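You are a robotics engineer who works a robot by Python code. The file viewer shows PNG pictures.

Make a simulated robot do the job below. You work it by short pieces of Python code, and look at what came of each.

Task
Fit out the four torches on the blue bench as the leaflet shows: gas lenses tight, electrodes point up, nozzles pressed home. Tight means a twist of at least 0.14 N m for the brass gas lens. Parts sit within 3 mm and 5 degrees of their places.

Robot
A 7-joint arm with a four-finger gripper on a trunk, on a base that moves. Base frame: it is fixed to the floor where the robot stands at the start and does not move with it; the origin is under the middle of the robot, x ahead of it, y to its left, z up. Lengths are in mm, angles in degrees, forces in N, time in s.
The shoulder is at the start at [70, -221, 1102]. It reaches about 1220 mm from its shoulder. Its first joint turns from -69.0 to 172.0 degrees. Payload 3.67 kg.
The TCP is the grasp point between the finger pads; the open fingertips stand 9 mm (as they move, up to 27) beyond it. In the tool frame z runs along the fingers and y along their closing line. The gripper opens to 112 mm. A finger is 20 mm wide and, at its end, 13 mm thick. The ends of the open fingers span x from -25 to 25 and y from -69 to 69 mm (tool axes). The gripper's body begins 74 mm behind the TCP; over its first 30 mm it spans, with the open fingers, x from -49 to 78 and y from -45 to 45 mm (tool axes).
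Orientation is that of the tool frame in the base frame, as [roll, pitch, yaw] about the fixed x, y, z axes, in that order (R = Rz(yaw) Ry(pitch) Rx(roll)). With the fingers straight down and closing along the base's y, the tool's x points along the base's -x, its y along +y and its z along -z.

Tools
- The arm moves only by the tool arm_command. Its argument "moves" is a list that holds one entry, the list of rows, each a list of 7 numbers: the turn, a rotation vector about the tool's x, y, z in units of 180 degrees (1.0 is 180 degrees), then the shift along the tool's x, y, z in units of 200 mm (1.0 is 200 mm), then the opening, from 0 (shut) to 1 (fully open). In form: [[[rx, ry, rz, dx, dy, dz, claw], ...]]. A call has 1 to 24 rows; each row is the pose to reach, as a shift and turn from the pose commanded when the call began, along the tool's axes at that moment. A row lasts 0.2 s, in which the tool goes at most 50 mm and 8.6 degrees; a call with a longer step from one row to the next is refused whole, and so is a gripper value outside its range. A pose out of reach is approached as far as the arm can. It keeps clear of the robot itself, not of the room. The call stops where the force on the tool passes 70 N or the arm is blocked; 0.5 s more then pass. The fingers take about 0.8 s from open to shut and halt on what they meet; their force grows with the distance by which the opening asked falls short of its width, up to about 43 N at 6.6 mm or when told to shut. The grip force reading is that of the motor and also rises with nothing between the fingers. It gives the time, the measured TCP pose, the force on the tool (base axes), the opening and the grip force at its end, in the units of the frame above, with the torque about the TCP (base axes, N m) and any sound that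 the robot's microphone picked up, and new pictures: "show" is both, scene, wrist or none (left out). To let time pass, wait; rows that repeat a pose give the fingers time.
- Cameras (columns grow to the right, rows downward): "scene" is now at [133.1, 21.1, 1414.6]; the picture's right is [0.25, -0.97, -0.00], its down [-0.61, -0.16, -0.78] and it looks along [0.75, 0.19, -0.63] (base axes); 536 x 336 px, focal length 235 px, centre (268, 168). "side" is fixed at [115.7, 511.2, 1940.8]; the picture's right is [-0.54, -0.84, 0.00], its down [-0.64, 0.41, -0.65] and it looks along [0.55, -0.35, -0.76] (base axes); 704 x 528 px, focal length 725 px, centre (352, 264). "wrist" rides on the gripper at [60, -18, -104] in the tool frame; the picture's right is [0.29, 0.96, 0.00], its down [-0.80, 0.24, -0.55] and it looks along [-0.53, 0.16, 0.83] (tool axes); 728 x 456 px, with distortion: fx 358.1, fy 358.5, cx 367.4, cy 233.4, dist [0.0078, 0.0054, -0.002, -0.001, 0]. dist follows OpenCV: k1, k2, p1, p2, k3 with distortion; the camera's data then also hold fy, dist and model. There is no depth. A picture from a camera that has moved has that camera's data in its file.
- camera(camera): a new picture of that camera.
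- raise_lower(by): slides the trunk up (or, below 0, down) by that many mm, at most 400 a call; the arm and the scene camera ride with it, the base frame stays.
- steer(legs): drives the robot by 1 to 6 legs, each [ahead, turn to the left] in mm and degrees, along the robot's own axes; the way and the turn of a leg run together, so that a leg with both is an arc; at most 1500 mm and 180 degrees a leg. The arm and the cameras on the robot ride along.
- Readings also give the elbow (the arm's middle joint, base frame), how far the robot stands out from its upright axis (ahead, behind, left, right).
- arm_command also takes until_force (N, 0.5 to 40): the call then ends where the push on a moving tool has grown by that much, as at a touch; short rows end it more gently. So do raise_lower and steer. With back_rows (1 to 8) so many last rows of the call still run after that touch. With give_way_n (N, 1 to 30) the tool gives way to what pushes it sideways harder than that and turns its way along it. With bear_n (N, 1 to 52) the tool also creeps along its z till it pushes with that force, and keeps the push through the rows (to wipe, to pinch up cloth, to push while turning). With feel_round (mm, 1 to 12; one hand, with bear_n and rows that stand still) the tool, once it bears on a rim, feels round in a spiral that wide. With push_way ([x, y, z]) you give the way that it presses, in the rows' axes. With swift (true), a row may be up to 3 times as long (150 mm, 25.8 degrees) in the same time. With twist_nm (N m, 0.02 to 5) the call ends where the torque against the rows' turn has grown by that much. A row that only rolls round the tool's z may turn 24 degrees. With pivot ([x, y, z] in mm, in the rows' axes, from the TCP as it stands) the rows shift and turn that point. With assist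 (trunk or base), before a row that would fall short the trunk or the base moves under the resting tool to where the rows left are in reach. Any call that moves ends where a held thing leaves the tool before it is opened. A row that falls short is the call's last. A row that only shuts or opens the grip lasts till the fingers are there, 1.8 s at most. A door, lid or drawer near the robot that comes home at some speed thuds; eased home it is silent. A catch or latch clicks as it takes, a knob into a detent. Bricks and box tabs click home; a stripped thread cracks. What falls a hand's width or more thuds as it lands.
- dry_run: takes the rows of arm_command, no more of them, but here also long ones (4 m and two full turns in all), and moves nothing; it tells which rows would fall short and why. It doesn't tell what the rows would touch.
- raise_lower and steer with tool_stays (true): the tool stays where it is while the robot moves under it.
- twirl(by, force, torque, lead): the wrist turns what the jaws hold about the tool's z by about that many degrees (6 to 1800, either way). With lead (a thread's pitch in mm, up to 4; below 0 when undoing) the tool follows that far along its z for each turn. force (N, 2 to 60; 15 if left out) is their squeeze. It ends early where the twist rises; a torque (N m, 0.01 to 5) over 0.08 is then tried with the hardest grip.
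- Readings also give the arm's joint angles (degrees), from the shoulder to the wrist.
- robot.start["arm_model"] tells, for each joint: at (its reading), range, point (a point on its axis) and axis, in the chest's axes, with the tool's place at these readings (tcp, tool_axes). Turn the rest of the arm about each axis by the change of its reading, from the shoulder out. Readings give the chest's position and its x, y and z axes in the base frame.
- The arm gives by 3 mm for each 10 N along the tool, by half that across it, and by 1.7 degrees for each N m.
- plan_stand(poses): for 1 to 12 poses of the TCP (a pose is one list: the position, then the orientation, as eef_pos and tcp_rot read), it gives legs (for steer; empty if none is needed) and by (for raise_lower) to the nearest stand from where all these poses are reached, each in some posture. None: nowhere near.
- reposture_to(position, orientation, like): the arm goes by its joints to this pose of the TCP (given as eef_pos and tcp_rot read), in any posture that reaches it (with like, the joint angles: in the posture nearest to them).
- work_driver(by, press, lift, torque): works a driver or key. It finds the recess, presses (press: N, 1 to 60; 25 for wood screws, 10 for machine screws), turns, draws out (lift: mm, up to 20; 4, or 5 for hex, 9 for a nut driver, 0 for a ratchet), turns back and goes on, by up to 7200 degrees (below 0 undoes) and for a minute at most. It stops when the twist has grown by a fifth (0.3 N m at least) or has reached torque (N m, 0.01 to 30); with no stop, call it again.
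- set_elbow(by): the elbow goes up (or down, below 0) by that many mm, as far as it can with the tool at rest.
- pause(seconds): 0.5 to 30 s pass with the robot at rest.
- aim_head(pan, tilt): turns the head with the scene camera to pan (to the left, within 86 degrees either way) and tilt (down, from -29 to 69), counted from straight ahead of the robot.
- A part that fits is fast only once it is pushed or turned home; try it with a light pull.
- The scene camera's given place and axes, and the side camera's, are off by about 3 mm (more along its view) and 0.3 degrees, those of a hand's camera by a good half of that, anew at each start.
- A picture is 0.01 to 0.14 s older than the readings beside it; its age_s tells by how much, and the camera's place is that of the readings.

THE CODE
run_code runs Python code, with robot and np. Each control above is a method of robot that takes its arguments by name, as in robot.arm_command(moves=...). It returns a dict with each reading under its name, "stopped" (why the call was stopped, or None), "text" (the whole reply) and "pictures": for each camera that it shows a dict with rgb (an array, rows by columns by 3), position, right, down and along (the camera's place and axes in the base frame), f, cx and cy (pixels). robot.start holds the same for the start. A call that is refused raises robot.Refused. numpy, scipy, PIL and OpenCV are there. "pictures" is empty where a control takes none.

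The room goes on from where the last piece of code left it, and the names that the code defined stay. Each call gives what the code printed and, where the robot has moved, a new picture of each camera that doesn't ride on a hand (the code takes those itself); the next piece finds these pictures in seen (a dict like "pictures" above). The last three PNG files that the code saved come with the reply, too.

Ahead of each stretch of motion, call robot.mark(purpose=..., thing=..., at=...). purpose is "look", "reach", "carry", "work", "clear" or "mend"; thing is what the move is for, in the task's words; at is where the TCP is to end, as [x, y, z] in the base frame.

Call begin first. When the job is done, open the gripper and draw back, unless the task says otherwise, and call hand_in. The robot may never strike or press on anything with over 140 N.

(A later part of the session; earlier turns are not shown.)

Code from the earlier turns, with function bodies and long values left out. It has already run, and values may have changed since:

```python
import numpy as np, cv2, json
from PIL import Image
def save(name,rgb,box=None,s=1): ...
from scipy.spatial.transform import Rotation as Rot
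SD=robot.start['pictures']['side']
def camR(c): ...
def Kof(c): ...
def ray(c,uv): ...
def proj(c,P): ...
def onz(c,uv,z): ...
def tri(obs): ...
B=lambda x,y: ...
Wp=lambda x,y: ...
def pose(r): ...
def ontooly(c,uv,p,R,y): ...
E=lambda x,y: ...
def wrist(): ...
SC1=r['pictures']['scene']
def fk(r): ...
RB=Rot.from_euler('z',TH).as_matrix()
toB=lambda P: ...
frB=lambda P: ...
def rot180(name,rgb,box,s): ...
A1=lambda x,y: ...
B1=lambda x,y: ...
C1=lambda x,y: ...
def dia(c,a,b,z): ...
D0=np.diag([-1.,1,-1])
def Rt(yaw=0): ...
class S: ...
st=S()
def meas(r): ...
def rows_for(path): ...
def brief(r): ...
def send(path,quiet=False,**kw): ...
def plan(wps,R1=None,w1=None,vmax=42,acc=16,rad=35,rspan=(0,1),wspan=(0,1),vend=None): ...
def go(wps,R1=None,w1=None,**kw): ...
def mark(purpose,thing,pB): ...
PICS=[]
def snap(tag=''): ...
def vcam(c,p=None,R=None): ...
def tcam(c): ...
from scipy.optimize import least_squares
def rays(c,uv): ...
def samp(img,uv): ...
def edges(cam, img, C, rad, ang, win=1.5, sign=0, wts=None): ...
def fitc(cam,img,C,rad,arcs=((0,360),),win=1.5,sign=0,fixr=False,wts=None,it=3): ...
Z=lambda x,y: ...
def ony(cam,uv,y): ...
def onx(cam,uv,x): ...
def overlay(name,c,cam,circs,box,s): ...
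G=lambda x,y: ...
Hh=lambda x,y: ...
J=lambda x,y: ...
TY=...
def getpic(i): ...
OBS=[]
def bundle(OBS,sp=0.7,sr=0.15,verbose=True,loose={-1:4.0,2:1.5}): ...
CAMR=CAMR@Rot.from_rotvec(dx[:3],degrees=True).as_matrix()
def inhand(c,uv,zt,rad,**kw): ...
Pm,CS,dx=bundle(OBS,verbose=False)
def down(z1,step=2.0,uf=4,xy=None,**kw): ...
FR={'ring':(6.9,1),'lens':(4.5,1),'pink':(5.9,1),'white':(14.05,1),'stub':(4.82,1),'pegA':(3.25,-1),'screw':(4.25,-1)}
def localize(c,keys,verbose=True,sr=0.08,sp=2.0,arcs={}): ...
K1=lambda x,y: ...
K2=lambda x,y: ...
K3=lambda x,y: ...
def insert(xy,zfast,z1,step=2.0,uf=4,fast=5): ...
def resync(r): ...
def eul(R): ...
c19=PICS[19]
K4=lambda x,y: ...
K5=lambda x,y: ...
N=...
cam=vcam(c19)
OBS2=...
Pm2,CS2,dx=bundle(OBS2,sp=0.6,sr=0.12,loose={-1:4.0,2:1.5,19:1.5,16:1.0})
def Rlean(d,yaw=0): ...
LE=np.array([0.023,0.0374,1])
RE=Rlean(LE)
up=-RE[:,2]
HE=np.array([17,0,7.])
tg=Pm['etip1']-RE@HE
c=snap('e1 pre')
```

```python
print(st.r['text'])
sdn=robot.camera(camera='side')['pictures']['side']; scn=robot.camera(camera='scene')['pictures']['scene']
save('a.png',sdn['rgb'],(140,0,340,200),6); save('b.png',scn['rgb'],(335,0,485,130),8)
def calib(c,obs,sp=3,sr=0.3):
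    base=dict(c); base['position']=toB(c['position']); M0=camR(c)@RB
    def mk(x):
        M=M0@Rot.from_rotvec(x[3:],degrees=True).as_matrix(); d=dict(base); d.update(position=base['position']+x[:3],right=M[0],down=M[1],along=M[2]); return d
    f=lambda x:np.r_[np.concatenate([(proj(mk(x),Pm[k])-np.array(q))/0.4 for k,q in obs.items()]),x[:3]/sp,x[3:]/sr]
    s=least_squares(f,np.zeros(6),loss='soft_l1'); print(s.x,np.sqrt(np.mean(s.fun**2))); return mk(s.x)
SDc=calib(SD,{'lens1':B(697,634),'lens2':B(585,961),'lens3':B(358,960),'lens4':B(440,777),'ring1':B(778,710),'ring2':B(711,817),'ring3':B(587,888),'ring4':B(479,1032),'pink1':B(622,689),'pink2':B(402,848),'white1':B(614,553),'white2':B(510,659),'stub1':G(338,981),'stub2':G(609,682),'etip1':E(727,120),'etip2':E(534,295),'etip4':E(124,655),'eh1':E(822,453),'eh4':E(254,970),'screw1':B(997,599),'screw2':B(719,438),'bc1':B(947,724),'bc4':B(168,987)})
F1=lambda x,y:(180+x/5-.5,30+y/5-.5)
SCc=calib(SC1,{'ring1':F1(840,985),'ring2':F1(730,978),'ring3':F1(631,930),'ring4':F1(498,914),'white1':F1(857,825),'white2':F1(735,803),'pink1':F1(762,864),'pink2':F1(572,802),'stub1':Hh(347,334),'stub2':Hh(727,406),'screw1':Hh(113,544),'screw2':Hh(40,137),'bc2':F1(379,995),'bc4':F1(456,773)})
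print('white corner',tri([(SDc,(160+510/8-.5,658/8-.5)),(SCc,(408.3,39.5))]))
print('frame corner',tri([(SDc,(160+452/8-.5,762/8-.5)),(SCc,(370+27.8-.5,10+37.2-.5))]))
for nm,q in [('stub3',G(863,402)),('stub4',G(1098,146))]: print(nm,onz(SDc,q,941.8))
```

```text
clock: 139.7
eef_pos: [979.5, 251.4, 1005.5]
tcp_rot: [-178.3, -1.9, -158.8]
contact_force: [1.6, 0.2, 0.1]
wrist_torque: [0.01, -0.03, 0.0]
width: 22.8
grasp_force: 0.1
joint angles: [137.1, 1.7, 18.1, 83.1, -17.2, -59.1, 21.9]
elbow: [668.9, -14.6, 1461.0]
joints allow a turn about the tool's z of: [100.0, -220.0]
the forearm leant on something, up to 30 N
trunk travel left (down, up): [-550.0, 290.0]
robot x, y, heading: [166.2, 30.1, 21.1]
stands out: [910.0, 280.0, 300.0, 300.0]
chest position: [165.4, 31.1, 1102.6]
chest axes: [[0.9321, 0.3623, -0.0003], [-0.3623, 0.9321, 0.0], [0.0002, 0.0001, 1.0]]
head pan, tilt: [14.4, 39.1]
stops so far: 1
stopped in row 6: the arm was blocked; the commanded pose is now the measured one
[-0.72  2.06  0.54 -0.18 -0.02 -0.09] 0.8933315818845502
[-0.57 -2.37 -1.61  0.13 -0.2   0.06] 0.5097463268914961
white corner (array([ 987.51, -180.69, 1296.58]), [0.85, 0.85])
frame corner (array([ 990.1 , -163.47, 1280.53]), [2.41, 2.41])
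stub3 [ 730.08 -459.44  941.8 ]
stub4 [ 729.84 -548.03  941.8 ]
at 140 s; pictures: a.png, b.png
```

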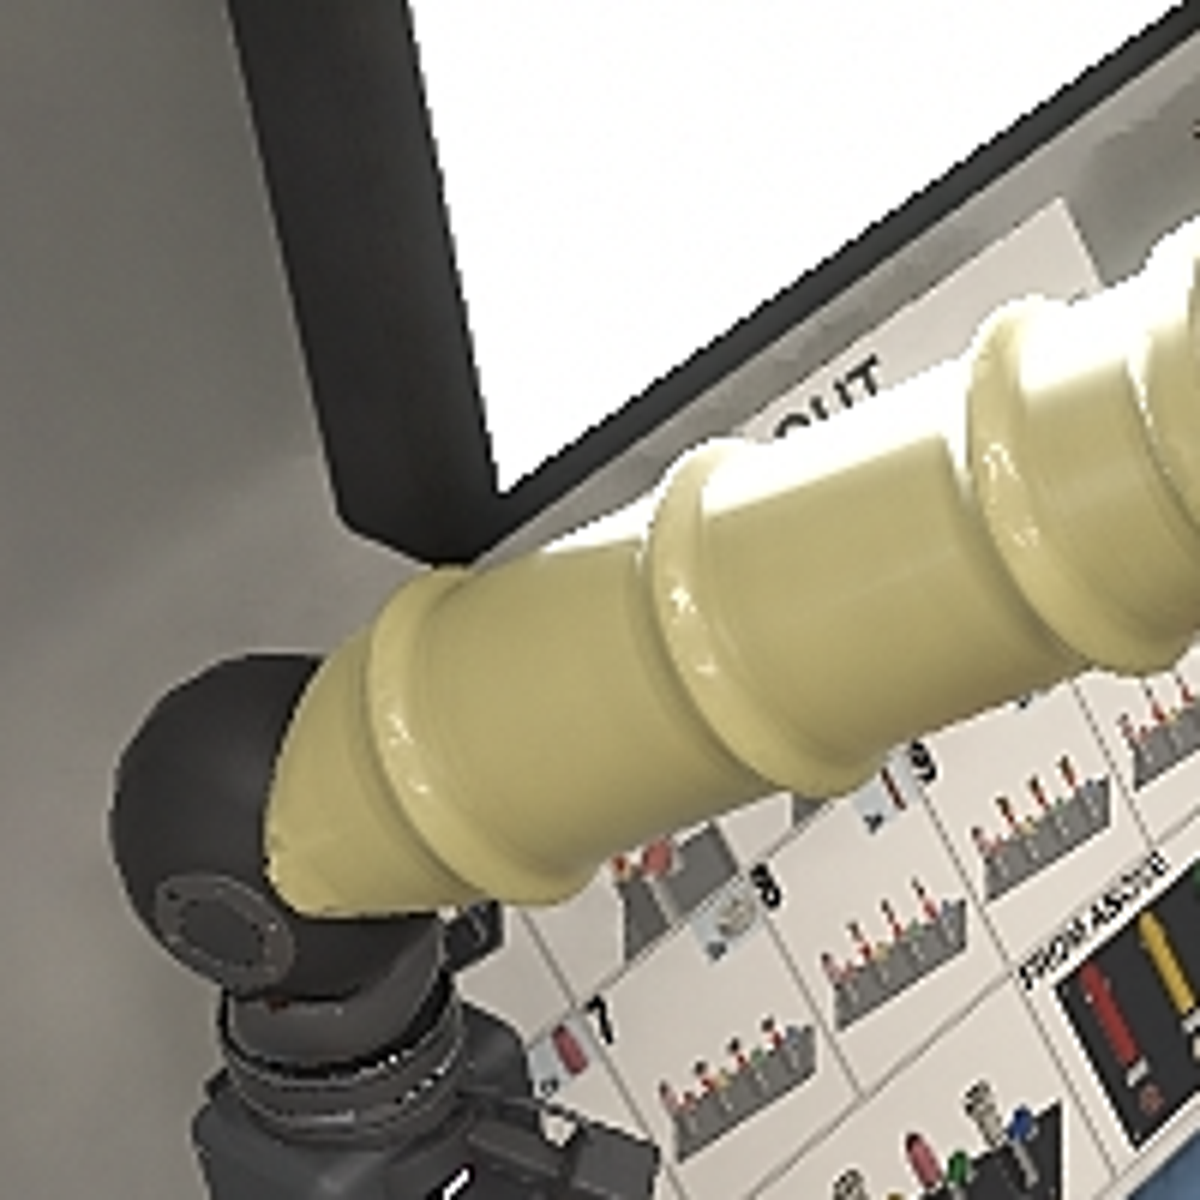

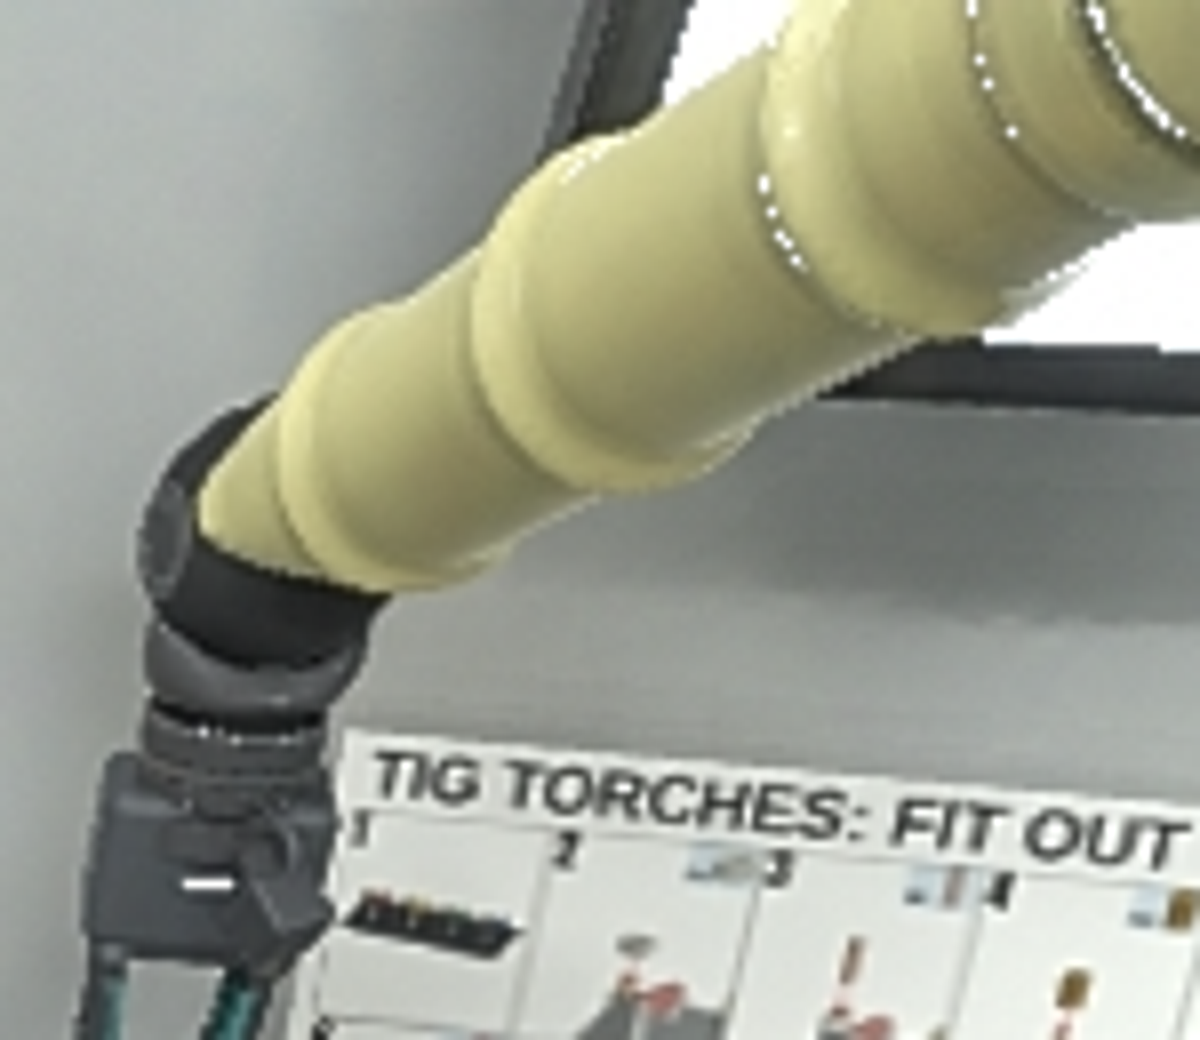

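```python
def locpts(c,ob,R_prior=None,sp=2.0,sr=0.12):
    R0_=c['cR'] if R_prior is None else R_prior
    def f(x):
        cm=vcam(c,c['cp']+x[:3],Rot.from_rotvec(x[3:],degrees=True).as_matrix()@R0_)
        return np.r_[np.concatenate([(proj(cm,Pm[k])-np.array(q))/0.35 for k,q in ob]),x[:3]/sp,x[3:]/sr]
    s=least_squares(f,np.zeros(6),loss='soft_l1'); print('offset',s.x,'rms',np.sqrt(np.mean(s.fun**2)).round(2))
    return c['cp']+s.x[:3],Rot.from_rotvec(s.x[3:],degrees=True).as_matrix()@R0_
def Rread(r,c): return Rot.from_matrix([meas(r)[1],RB.T@camR(c).T@CAMR,RB.T@fk(r)[1]]).mean().as_matrix()
FR['col']=(2.3,1)
c20=PICS[20]; c20['cR']=Rread(st.r,c20); cam=vcam(c20)
ob=[('etip1',(330+191/8-.5,40+1170/8-.5)),('etip3',Wp(1110,485)),('etip4',Wp(1289,533)),('eh3',Wp(985,325)),('eh4',Wp(1112,363)),('col2',Wp(909,191)),('col3',Wp(1066,242)),('col4',Wp(1213,290))]
p,R=locpts(c20,ob); print(p,eul(R)); st.p,st.R=p,R
SH=np.array([236.,-252,1102])
def clearance(p,R):
    Wr=p-221.5*R[:,2]; d=Wr-SH; L=np.linalg.norm(d); e=d/L
    a=(521**2-481**2+L*L)/(2*L); h=np.sqrt(max(521**2-a*a,0)); n=np.array([0,0,1.])-e*e[2]; n/=np.linalg.norm(n); sdv=np.cross(e,n)
    El=SH+a*e+h*(n*np.cos(0.22)+sdv*np.sin(0.22))
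    Q=Wr+np.linspace(0,1,60)[:,None]*(El-Wr)
    lo=np.array([986,-900,1277.]);hi=np.array([1060,-159,1800.])
    return np.min(np.linalg.norm(Q-np.clip(Q,lo,hi),axis=1)),El
print('now',clearance(st.p,st.R),toB(st.r['elbow']))
RP=Rot.from_euler('y',-18,degrees=True).as_matrix()@D0
RE=Rlean(LE)@D0.T@RP; HE=np.array([14,0,8.]); upE=LE/np.linalg.norm(LE)
tg=Pm['etip1']-RE@HE; print(tg)
path=plan([tg+upE*12,tg],R1=RE,rad=10,acc=8)
print([round(clearance(p,R)[0]) for p,R,w in path],[round(clearance(tg+upE*h,RE)[0]) for h in (10,20,30,40)])
```

```text
offset [-0.82  1.47  0.65  0.09 -0.12 -0.18] rms 1.13
[1003.3  -118.36 1006.15] [-1.76  1.74 -0.17]
now (np.float64(44.261454931220534), array([ 613.4 , -250.86, 1461.17])) [ 618.35 -255.5  1461.  ]
[1020.38 -123.08  979.03]
[50, 65, 81, 91] [85, 80, 74, 69]
at 140 s; pictures: none, as the robot has not moved
```

```python
mark('mend','electrode',tg)
r=send(path)
c=snap('e1 pre'); save('w.png',c['rgb'],None,2); save('a.png',c['rgb'],(330,60,440,220),8)
print(eul(st.R),eul(Rread(r,c)))
```

```text
t 141.0 cmd [1020.38 -123.08  979.03] meas [1020.11 -125.06  979.6 ] drot [0.03 0.37 0.34] F [-0.14  0.48  0.  ] T [-0.02 -0.02  0.  ] w 22.2 g 0.0 j7 26.7 stop None ["joints allow a turn about the tool's z of: [80.0, -230.0]", 'stops so far: 1']
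pic 21 e1 pre cam in cmd tool [  58.37  -18.73 -104.48]
[ -2.24 -16.67   0.67] [ -2.23 -16.26   1.01]
at 141 s; pictures: scene, side, w.png, a.png
```

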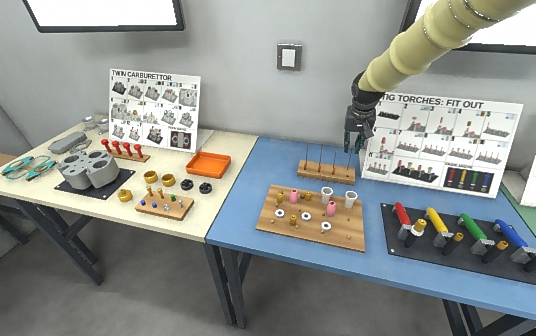

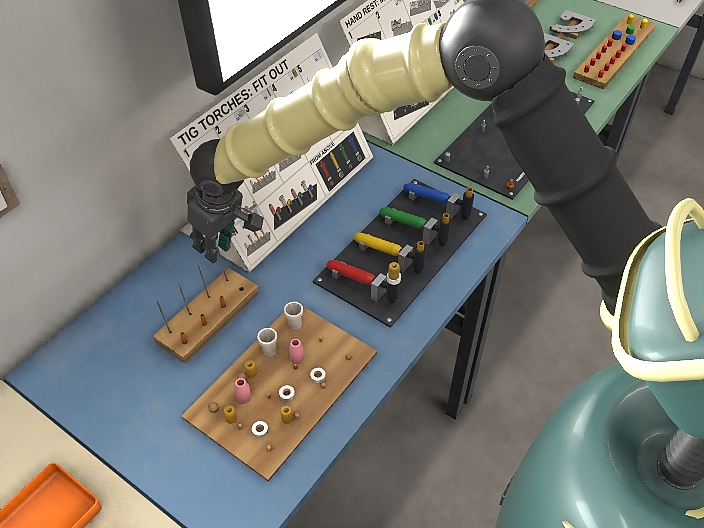

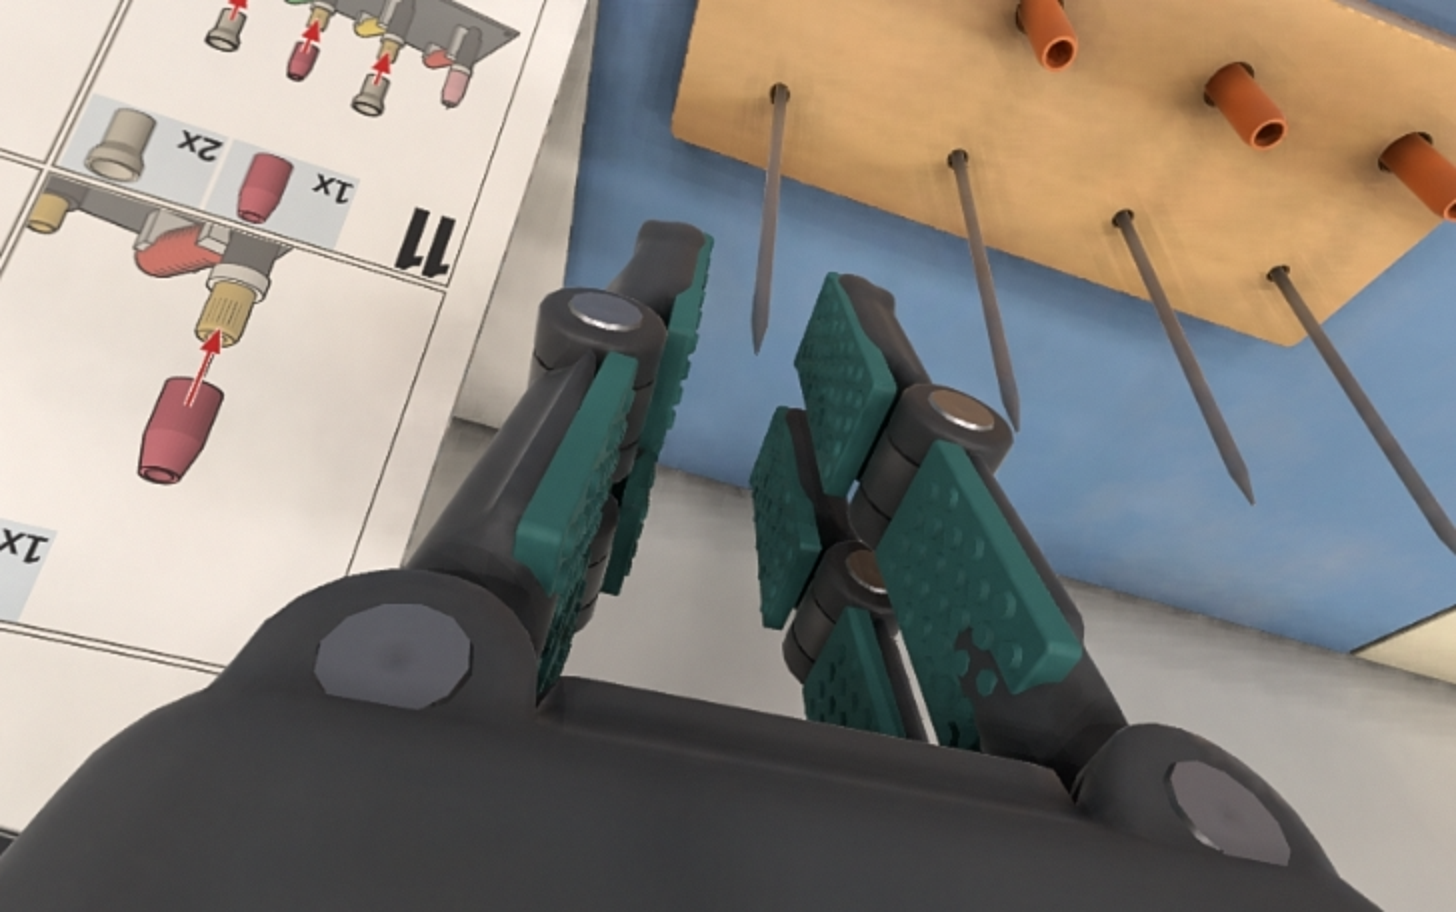

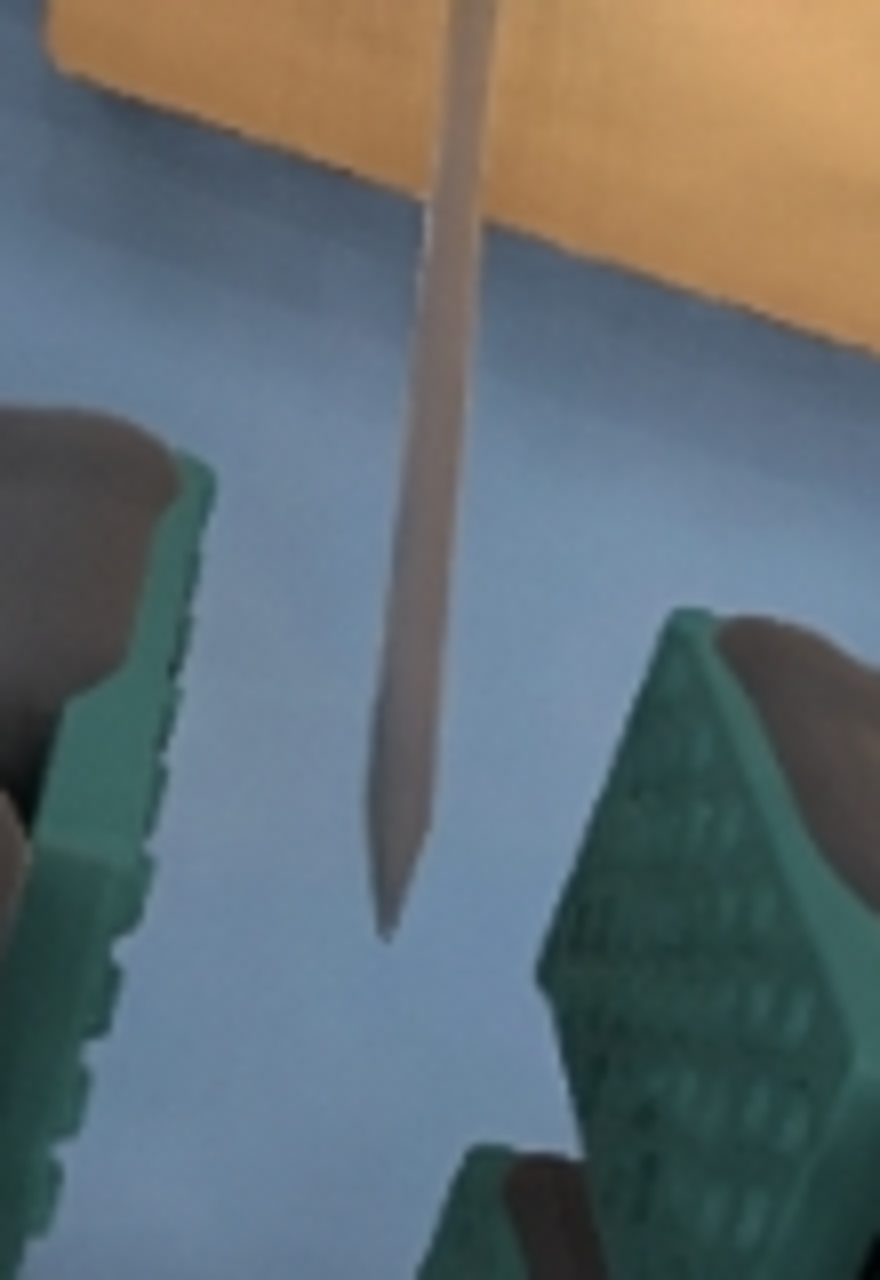

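```python
c21=PICS[21]; c21['cR']=Rread(st.r,c21)
ob21=[('etip1',(330+386/8-.5,60+945/8-.5)),('etip2',Wp(1018,434)),('etip3',Wp(1253,506)),('eh1',Wp(780,93)),('eh2',Wp(958,159)),('eh3',Wp(1123,218)),('eh4',Wp(1279,274)),('col2',Wp(1059,53)),('col3',Wp(1268,135))]
OBS3=OBS2+[(21,k,np.array(q),0.4) for k,q in ob21]+[(20,k,np.array(q),0.4) for k,q in ob]
Pm3,CS3,dx=bundle(OBS3,sp=0.6,sr=0.12,loose={-1:4.0,2:1.5,19:1.5,16:1.0,20:2,21:2},verbose=False)
for k in Pm3:
    if k[:2] in('et','eh','co','st'): print(k,Pm3[k])
Pm.update(Pm3)
p,R=locpts(c21,ob21); print(p,eul(R),dx)
for k,q in ob21: print(k,proj(vcam(c21,p,R),Pm[k])-q)
print('tip in tool',R.T@(Pm['etip1']-p),'hole in tool',R.T@(Pm['eh1']-p))
```

```text
col1 [ 970.85 -127.95  896.08]
col2 [970.36 -78.29 896.08]
col3 [970.28 -28.31 896.08]
col4 [970.22  21.72 896.08]
eh1 [1006.29 -128.    870.73]
eh2 [1006.2   -78.13  870.73]
eh3 [1006.17  -28.35  870.73]
eh4 [1006.13   21.7   870.73]
etip1 [1009.75 -123.52  967.14]
etip2 [1009.34  -73.58  967.14]
etip3 [1009.46  -23.44  967.14]
etip4 [1009.19   26.34  967.14]
stub1 [ 729.79 -278.62  941.79]
stub2 [ 730.1  -368.76  941.79]
offset [-0.91 -0.12  0.13 -0.01 -0.19 -0.03] rms 0.65
[1019.47 -123.19  979.16] [ -2.25 -16.45   0.98] [-0.01  0.02 -0.01 -0.06  0.08]
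etip1 [ 0.06 -0.32]
etip2 [-0.05  0.05]
etip3 [0.03 0.18]
eh1 [-0.05  0.51]
eh2 [-0.03 -0.07]
eh3 [-0.05  0.28]
eh4 [-0.36 -0.05]
col2 [0.08 0.02]
col3 [ 0.17 -0.49]
tip in tool [12.72  0.19  8.77] hole in tool [ 43.41  -0.63 100.34]
at 141 s; pictures: none, as the robot has not moved
```

```python
st.p,st.R=p,R
tipH=R.T@(Pm['etip1']-p); mouthH=R.T@(Pm['eh1']+[0.5,0.75,0]-p); dH=(mouthH-tipH); dH[1]=0; tipH[1]=0; dH/=np.linalg.norm(dH)
ang=np.degrees(np.arctan2(dH[0],dH[2])); print(ang)
RP=Rot.from_euler('y',-ang,degrees=True).as_matrix()@D0
mark('reach','electrode',st.p)
r=send([(st.p.copy(),st.R,0.0)])
c=snap('e1 gripped'); save('a.png',c['rgb'],(330,20,440,220),6)
upv=-st.R@dH
tg=np.r_[Pm['stub1'][:2],1092]-RP@tipH; print(tg)
path=plan([st.p+upv*42,[900,-175,1065],[tg[0]+25,tg[1]+12,tg[2]+8],tg],R1=RP,rad=16,acc=12,rspan=(0.15,0.8))
print([round(clearance(p,R)[0]) for p,R,w in path]); print([(p+R@(tipH+dH*116)).round() for p,R,w in path])
```

```text
18.229180215887546
t 141.5 cmd [1019.47 -123.19  979.16] meas [1020.08 -125.15  979.5 ] drot [ 0.15 -0.35  0.06] F [0.07 0.19 0.2 ] T [-0.02 -0.02  0.  ] w 3.4 g 39.0 j7 26.9 stop None ['mean force: [-0.09, -0.23, 0.28]', "joints allow a turn about the tool's z of: [80.0, -230.0]", 'stops so far: 1']
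pic 22 e1 gripped cam in cmd tool [  59.07  -16.69 -102.19]
[ 739.13 -278.62 1104.31]
[84, 72, 72, 92, 123, 156, 188, 220, 252, 277, 296, 309, 316]
[array([1007., -128.,  862.]), array([1006., -127.,  884.]), array([ 983., -137.,  902.]), array([ 950., -151.,  914.]), array([ 917., -165.,  926.]), array([ 885., -181.,  938.]), array([ 854., -200.,  949.]), array([ 824., -220.,  960.]), array([ 794., -240.,  970.]), array([ 769., -257.,  979.]), array([ 750., -269.,  982.]), array([ 736., -275.,  978.]), array([ 730., -279.,  976.])]
at 142 s; pictures: scene, side, a.png
```

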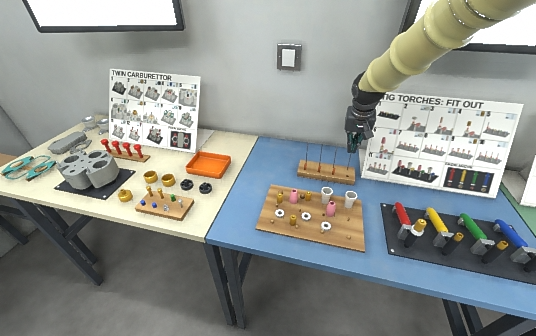

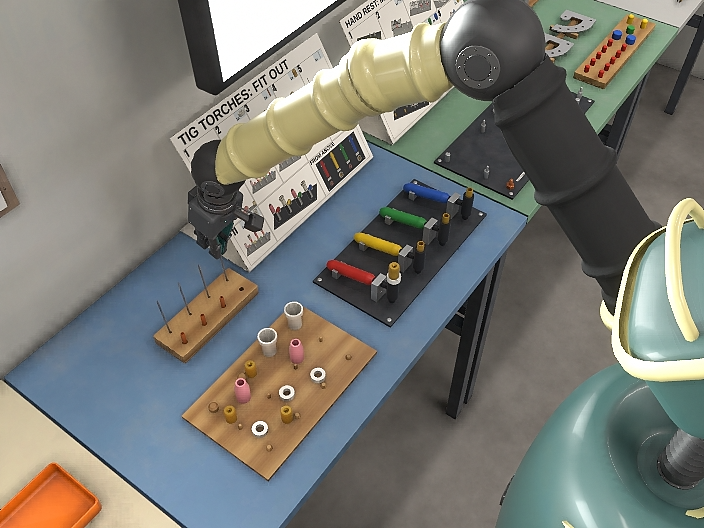

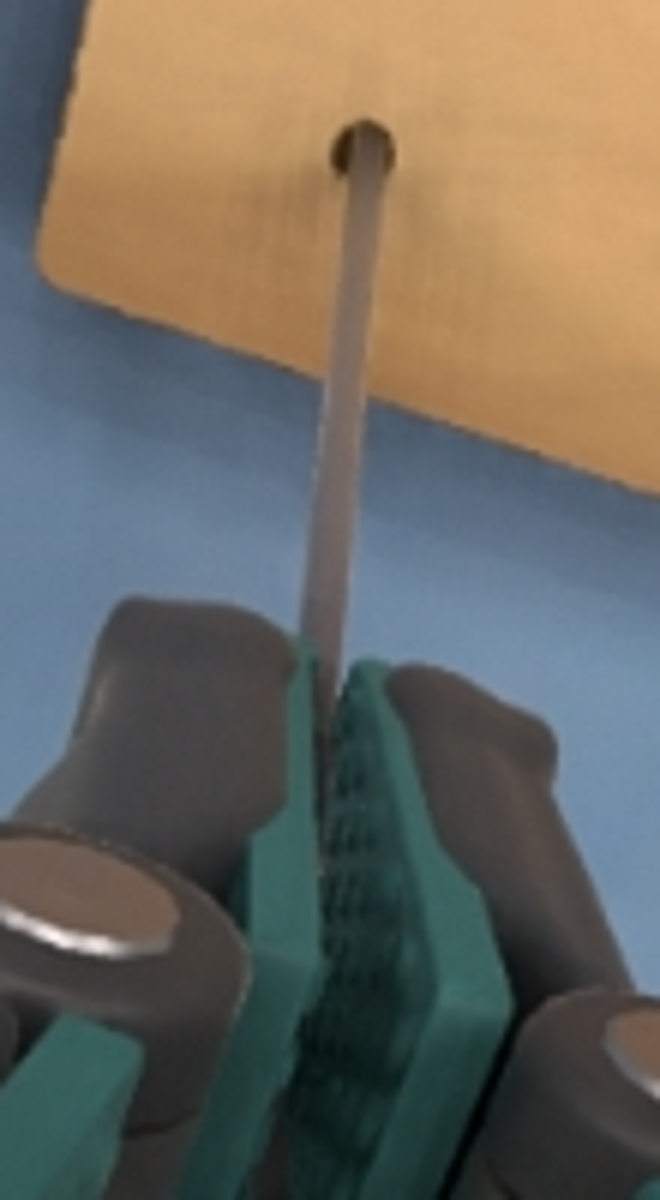

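```python
def chain(first,wps,**kw):
    p0,R0_,w0=st.p,st.R,st.w
    st.p,st.R,st.w=first[-1]
    rest=plan(wps,**kw); st.p,st.R,st.w=p0,R0_,w0
    return first+rest
tg=np.r_[Pm['stub1'][:2],1095]-RP@tipH
first=[(st.p+upv*h,st.R,0.) for h in (8,20,34)]
path=chain(first,[st.p+upv*46+[-14,-4,0],[900,-175,1068],[tg[0]+25,tg[1]+12,tg[2]+8],tg],R1=RP,rad=16,acc=16,rspan=(0.1,0.8))
print(min(round(clearance(p,R)[0]) for p,R,w in path),len(path))
mark('carry','electrode',tg-[0,0,108])
r=send(path)
c=snap('e1 above red'); save('w.png',c['rgb'],None,2); save('a.png',c['rgb'],(345,0,445,150),8)
print(eul(st.R),eul(Rread(r,c)))
```

```text
71 14
t 145.3 cmd [ 739.13 -278.62 1107.31] meas [ 740.19 -279.59 1104.8 ] drot [ 0.09 -0.07  0.03] F [ 0.11 -0.26  0.8 ] T [0. 0. 0.] w 3.4 g 38.9 j7 54.2 stop None ["joints allow a turn about the tool's z of: [110.0, -230.0]", 'stops so far: 1']
pic 23 e1 above red cam in cmd tool [  59.21  -17.06 -101.5 ]
[  0.   -18.23   0.  ] [  0.04 -18.26   0.04]
at 145 s; pictures: scene, side, w.png, a.png
```

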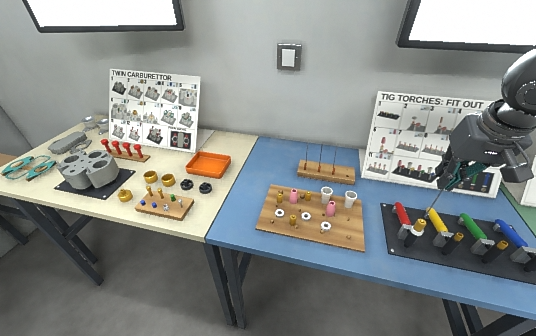

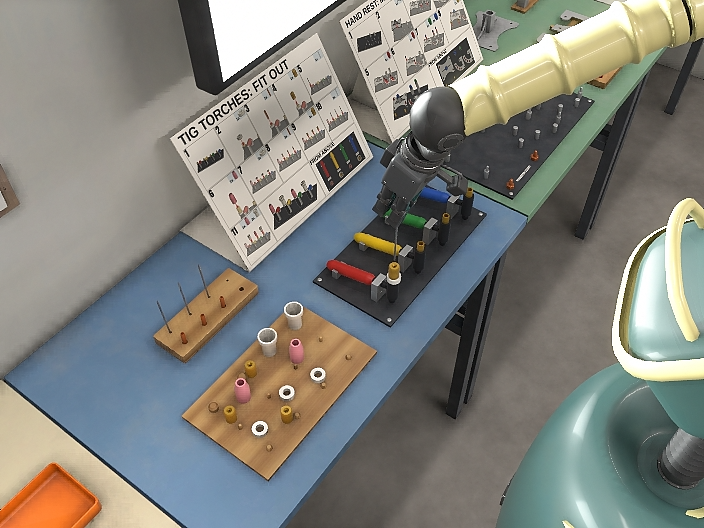

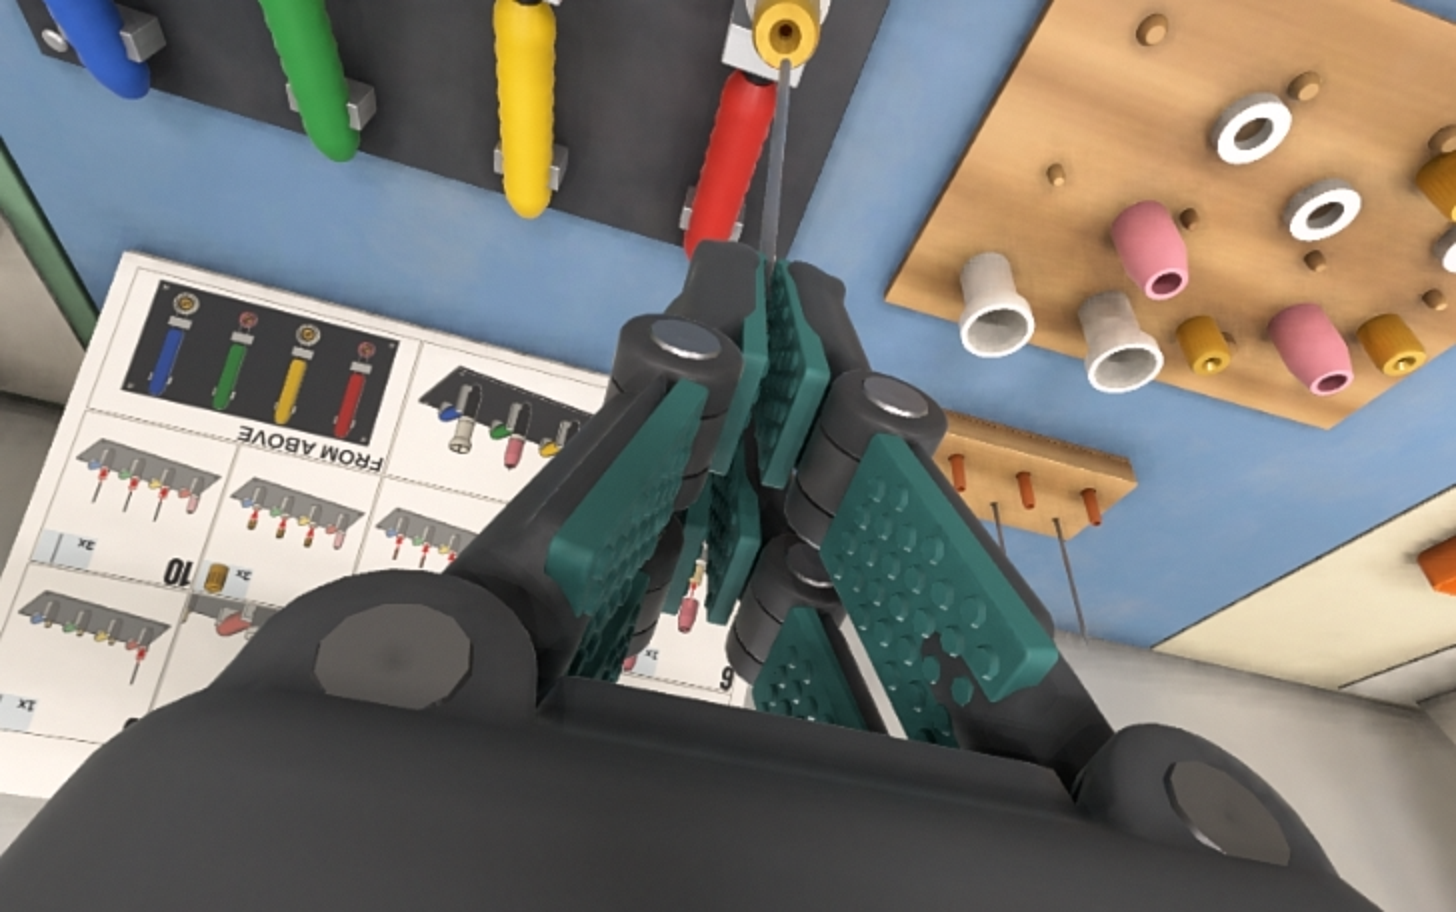

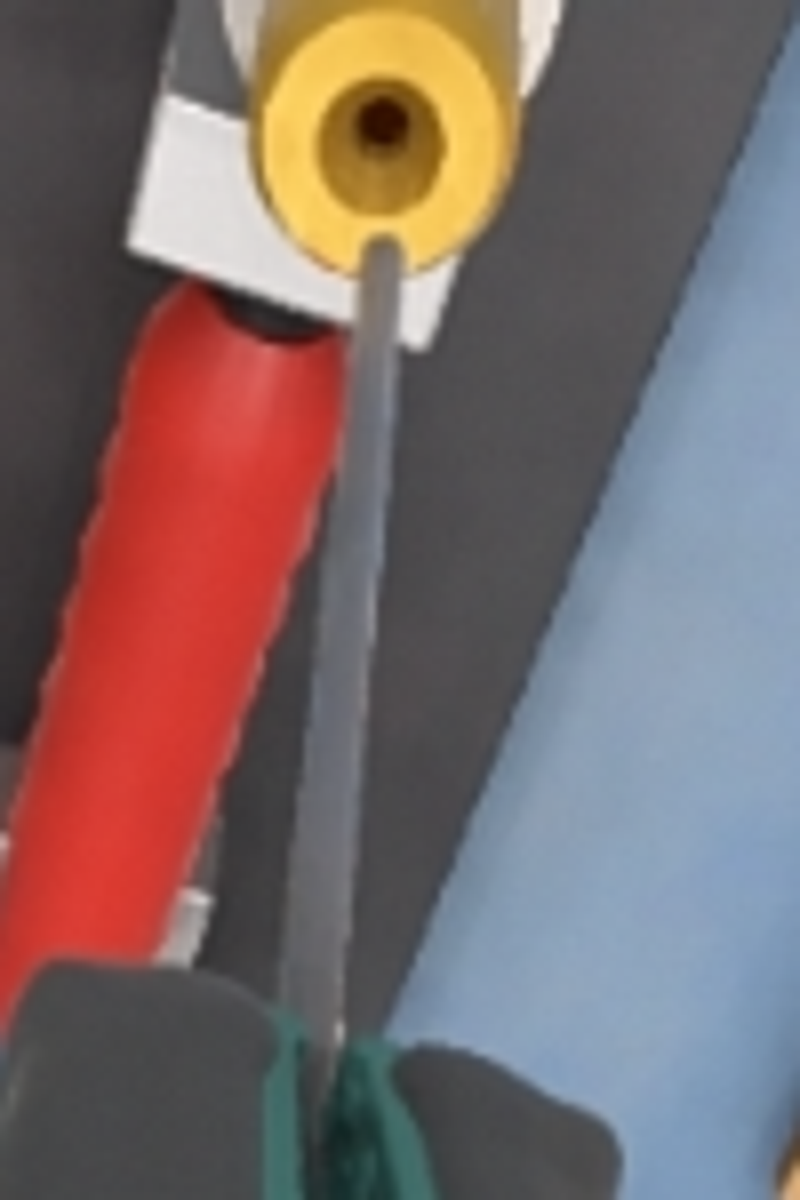

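```python
c=PICS[23]; K6=lambda x,y:(345+x/8-.5,y/8-.5)
x=localize(c,['pegA1','pegA2','ring2','ring3','pink1','pink2','white1','white2','lens4'],sp=3,sr=0.1)
pa=c['cp']+x[:3]; Ra=Rot.from_rotvec(x[3:],degrees=True).as_matrix()@c['cR']; cam=vcam(c,pa,Ra)
for z in (961,963,965): print(z,fitc(cam,c['rgb'],onz(cam,K6(381,146),z),4.5,sign=1)[:3])
t=tcam(c); o,v=ray(t,K6(381,254))
A=np.c_[v,-dH]; s=np.linalg.lstsq(A,tipH-o,rcond=None)[0]; print('length',s[1],'miss',o+v*s[0]-(tipH+dH*s[1]))
print('end',pa+Ra@(o+v*s[0]),'tip',pa+Ra@tipH)
sd=robot.camera(camera='side')['pictures']['side']; save('a.png',sd['rgb'],(370,200,430,300),10)
print(proj(SDc,pa+Ra@(o+v*s[0])),proj(SDc,pa+Ra@(tipH+dH*30)))
```

```text
pegA1 [-0.71  0.09  0.  ] 3.29 0.076
   pegA2 [-0.61  0.52  0.  ] 3.29 0.079
   ring2 [-0.48  0.44  0.  ] 6.94 0.082
   ring3 [-0.44  0.68  0.  ] 6.9 0.083
   pink1 [-0.17  0.36  0.  ] 5.94 0.087
   pink2 [0.05 0.94 0.  ] 5.92 0.081
   white1 [0.63 0.81 0.  ] 14.05 0.095
   white2 [0.64 1.1  0.  ] 14.04 0.082
   lens4 [0.22 0.78 0.  ] 4.56 0.089
pose offset [ 1.18  0.58 -2.02  0.06  0.01  0.03] n 9 rms 0.65
961 (array([ 730.59, -278.7 ,  961.  ]), 4.54, 0.009)
963 (array([ 729.85, -278.87,  963.  ]), 4.51, 0.015)
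965 (array([ 729.13, -279.03,  965.  ]), 4.47, 0.01)
length 116.16407040934283 miss [ 0.02  0.08 -0.01]
end [ 730.92 -277.84  976.82] tip [ 730.97 -278.03 1092.98]
[393.05 260.  ] [395.23 226.13]
at 145 s; pictures: a.png
```

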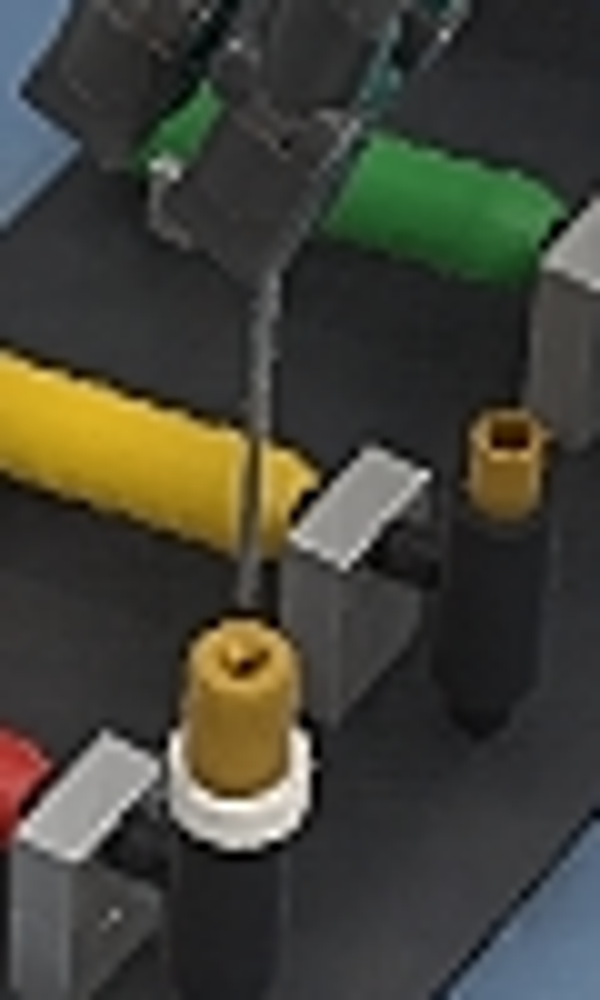

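```python
st.p[2]-=2.0
xy=st.p[:2]+[-0.7,-0.7]
r=insert(xy,st.p[2]-10,st.p[2]-58,step=3,uf=4)
c=snap('e1 half'); save('a.png',c['rgb'],(345,0,445,150),8)
```

```text
t 149.4 cmd [ 738.43 -279.32 1047.31] meas [ 739.93 -279.71 1047.1 ] drot [0.19 0.03 0.06] F [-0.37  0.14 -1.  ] T [-0.01 -0.01  0.05] w 3.4 g 38.4 j7 64.8 stop None ["joints allow a turn about the tool's z of: [120.0, -240.0]", 'stops so far: 1']
pic 24 e1 half cam in cmd tool [  58.72  -16.31 -103.77]
at 149 s; pictures: scene, side, a.png
```

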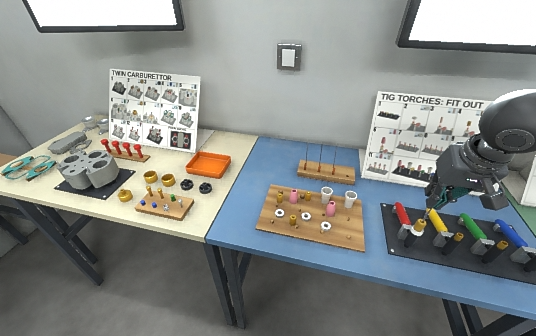

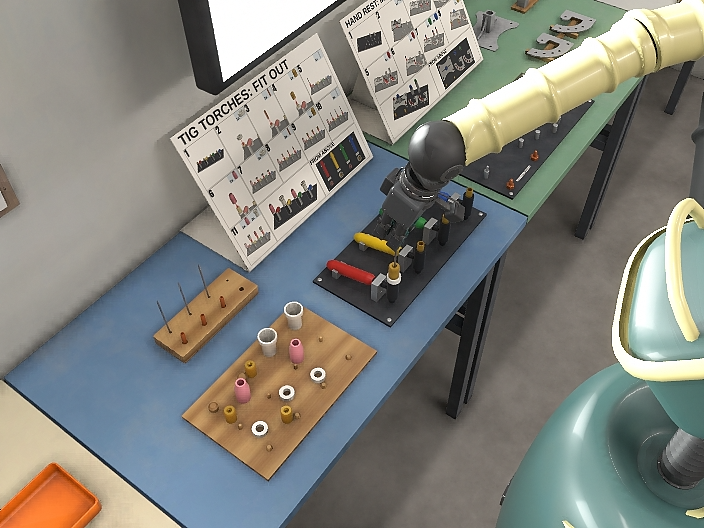

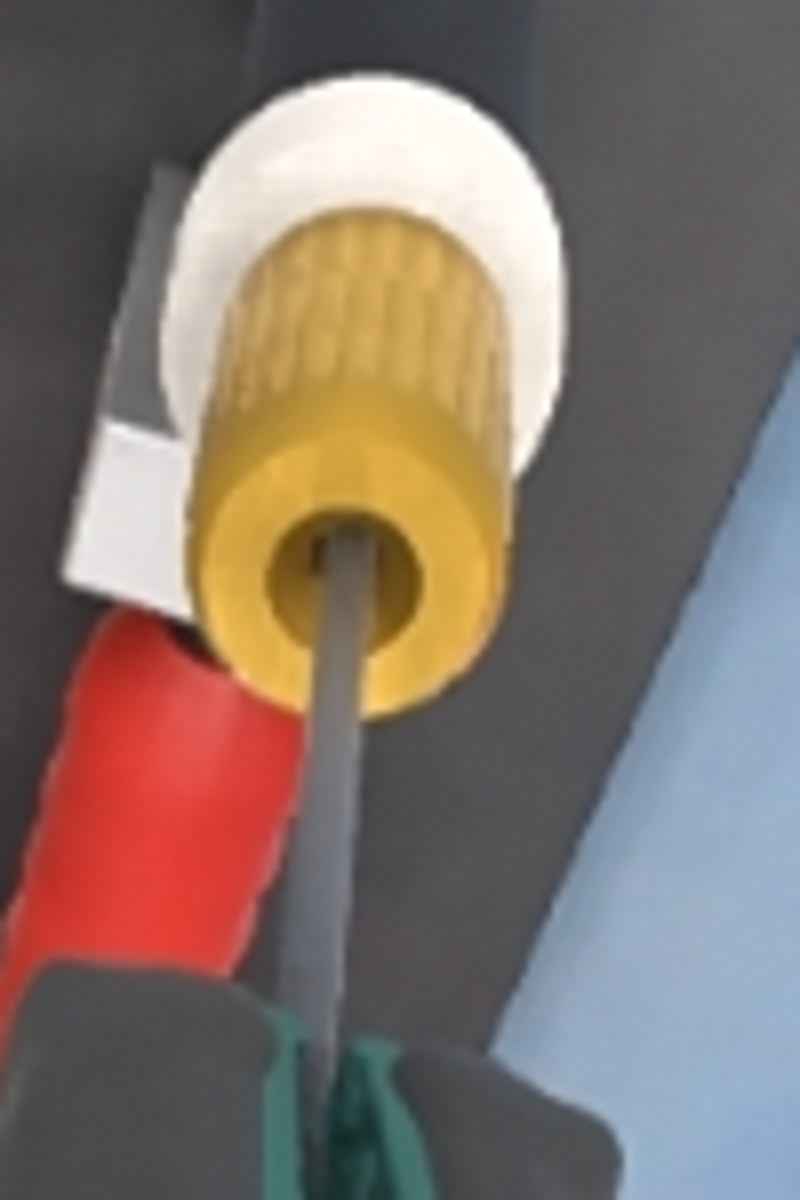

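```python
r=insert(st.p[:2].copy(),1010,996.5,step=1.5,uf=4)
c=snap('e1 down'); save('w.png',c['rgb'],None,2)
x=localize(c,['stub2','pegA1','pegA2','ring2','ring3','pink1','white1'],verbose=False,sp=3)
```

```text
t 151.7 cmd [ 738.43 -279.32 1014.7 ] meas [ 738.86 -280.26 1014.7 ] drot [ 0.09 -0.07  0.03] F [ 1.71 -0.56  0.6 ] T [-0.03 -0.01 -0.02] w 3.4 g 38.9 j7 67.4 stop stopped in row 9: the force on the tool changed by as much as was asked; the commanded pose now lies on the row's line, as far along as the tool got ["joints allow a turn about the tool's z of: [220.0, -240.0]", 'stops so far: 1', "stopped in row 9: the force on the tool changed by as much as was asked; the commanded pose now lies on the row's line, as far along as the tool got"]
pic 25 e1 down cam in cmd tool [  58.61  -16.57 -103.74]
pose offset [ 0.91  0.63 -0.18  0.06 -0.    0.02] n 7 rms 0.69
at 152 s; pictures: scene, side, w.png
```

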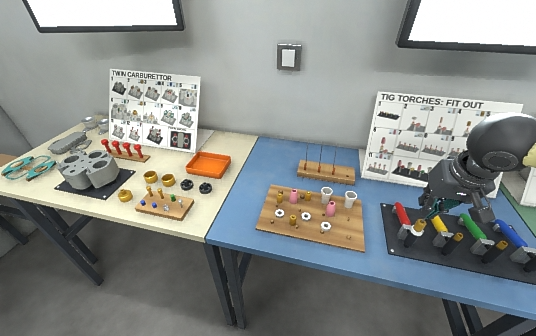

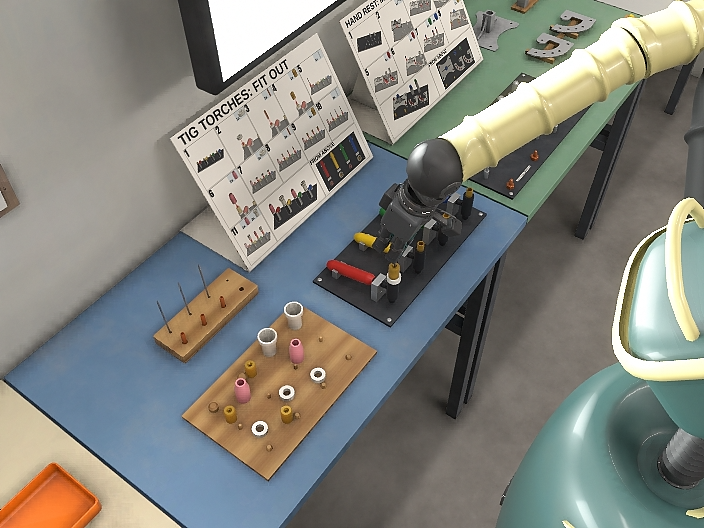

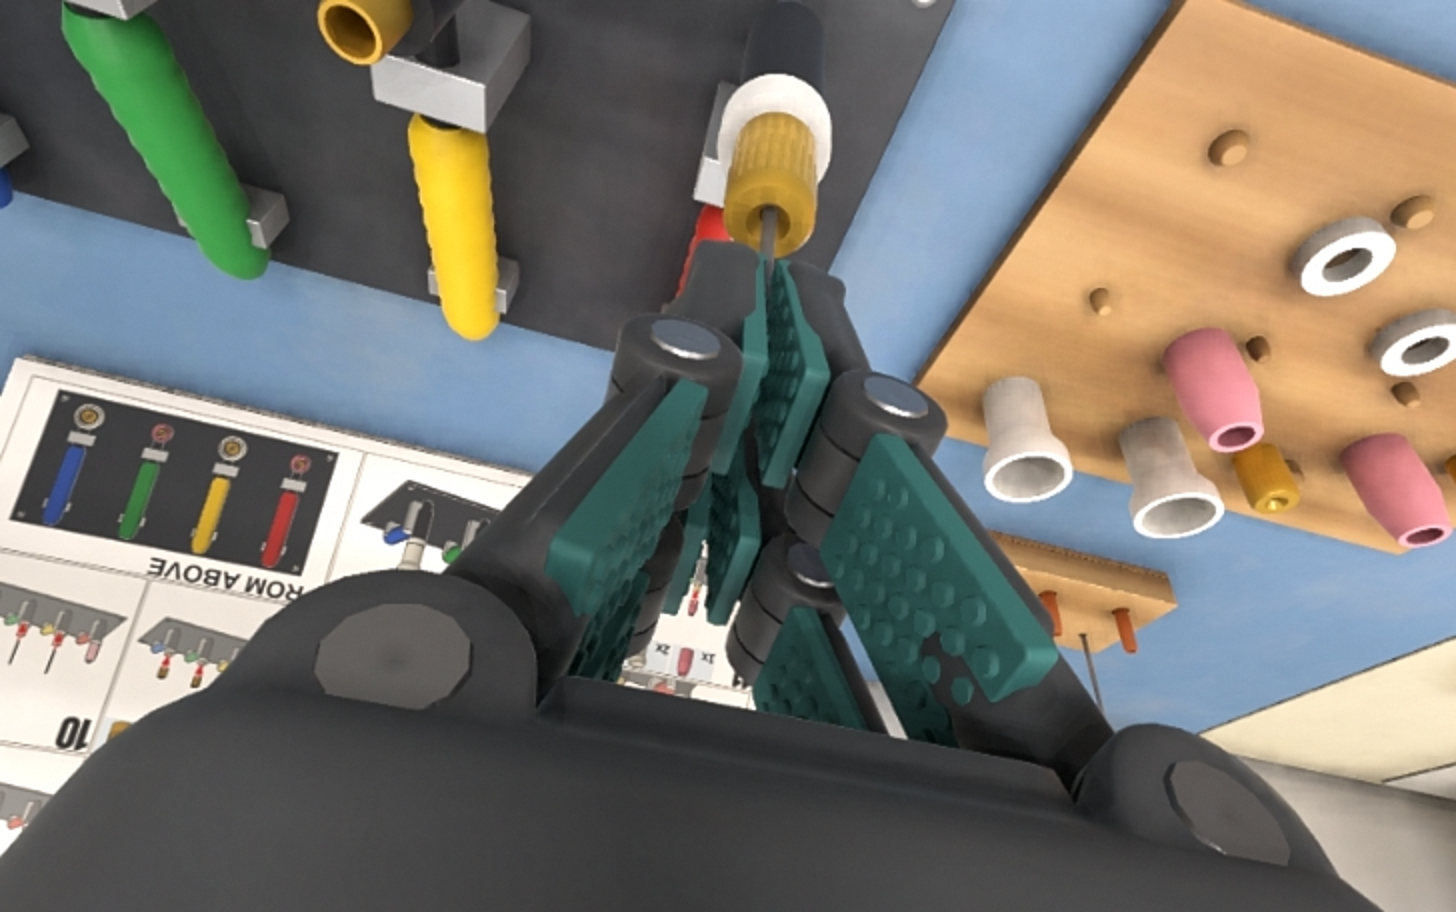

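```python
print(st.r['joint angles'],st.r['elbow'])
def flip(name,rgb,box,s):
    im=Image.fromarray(rgb).crop(box).rotate(180); im.resize((im.width*s,im.height*s),Image.LANCZOS).save(name)
flip('a.png',PICS[21]['rgb'],(50,90,160,250),8)
flip('b.png',PICS[20]['rgb'],(0,35,120,120),11)
flip('c.png',PICS[17]['rgb'],(600,290,728,410),10)
```

```text
[153.1, 52.7, 34.3, 135.0, -82.5, -60.3, 67.4] [622.3, -458.3, 1383.5]
at 152 s; pictures: a.png, b.png, c.png
```

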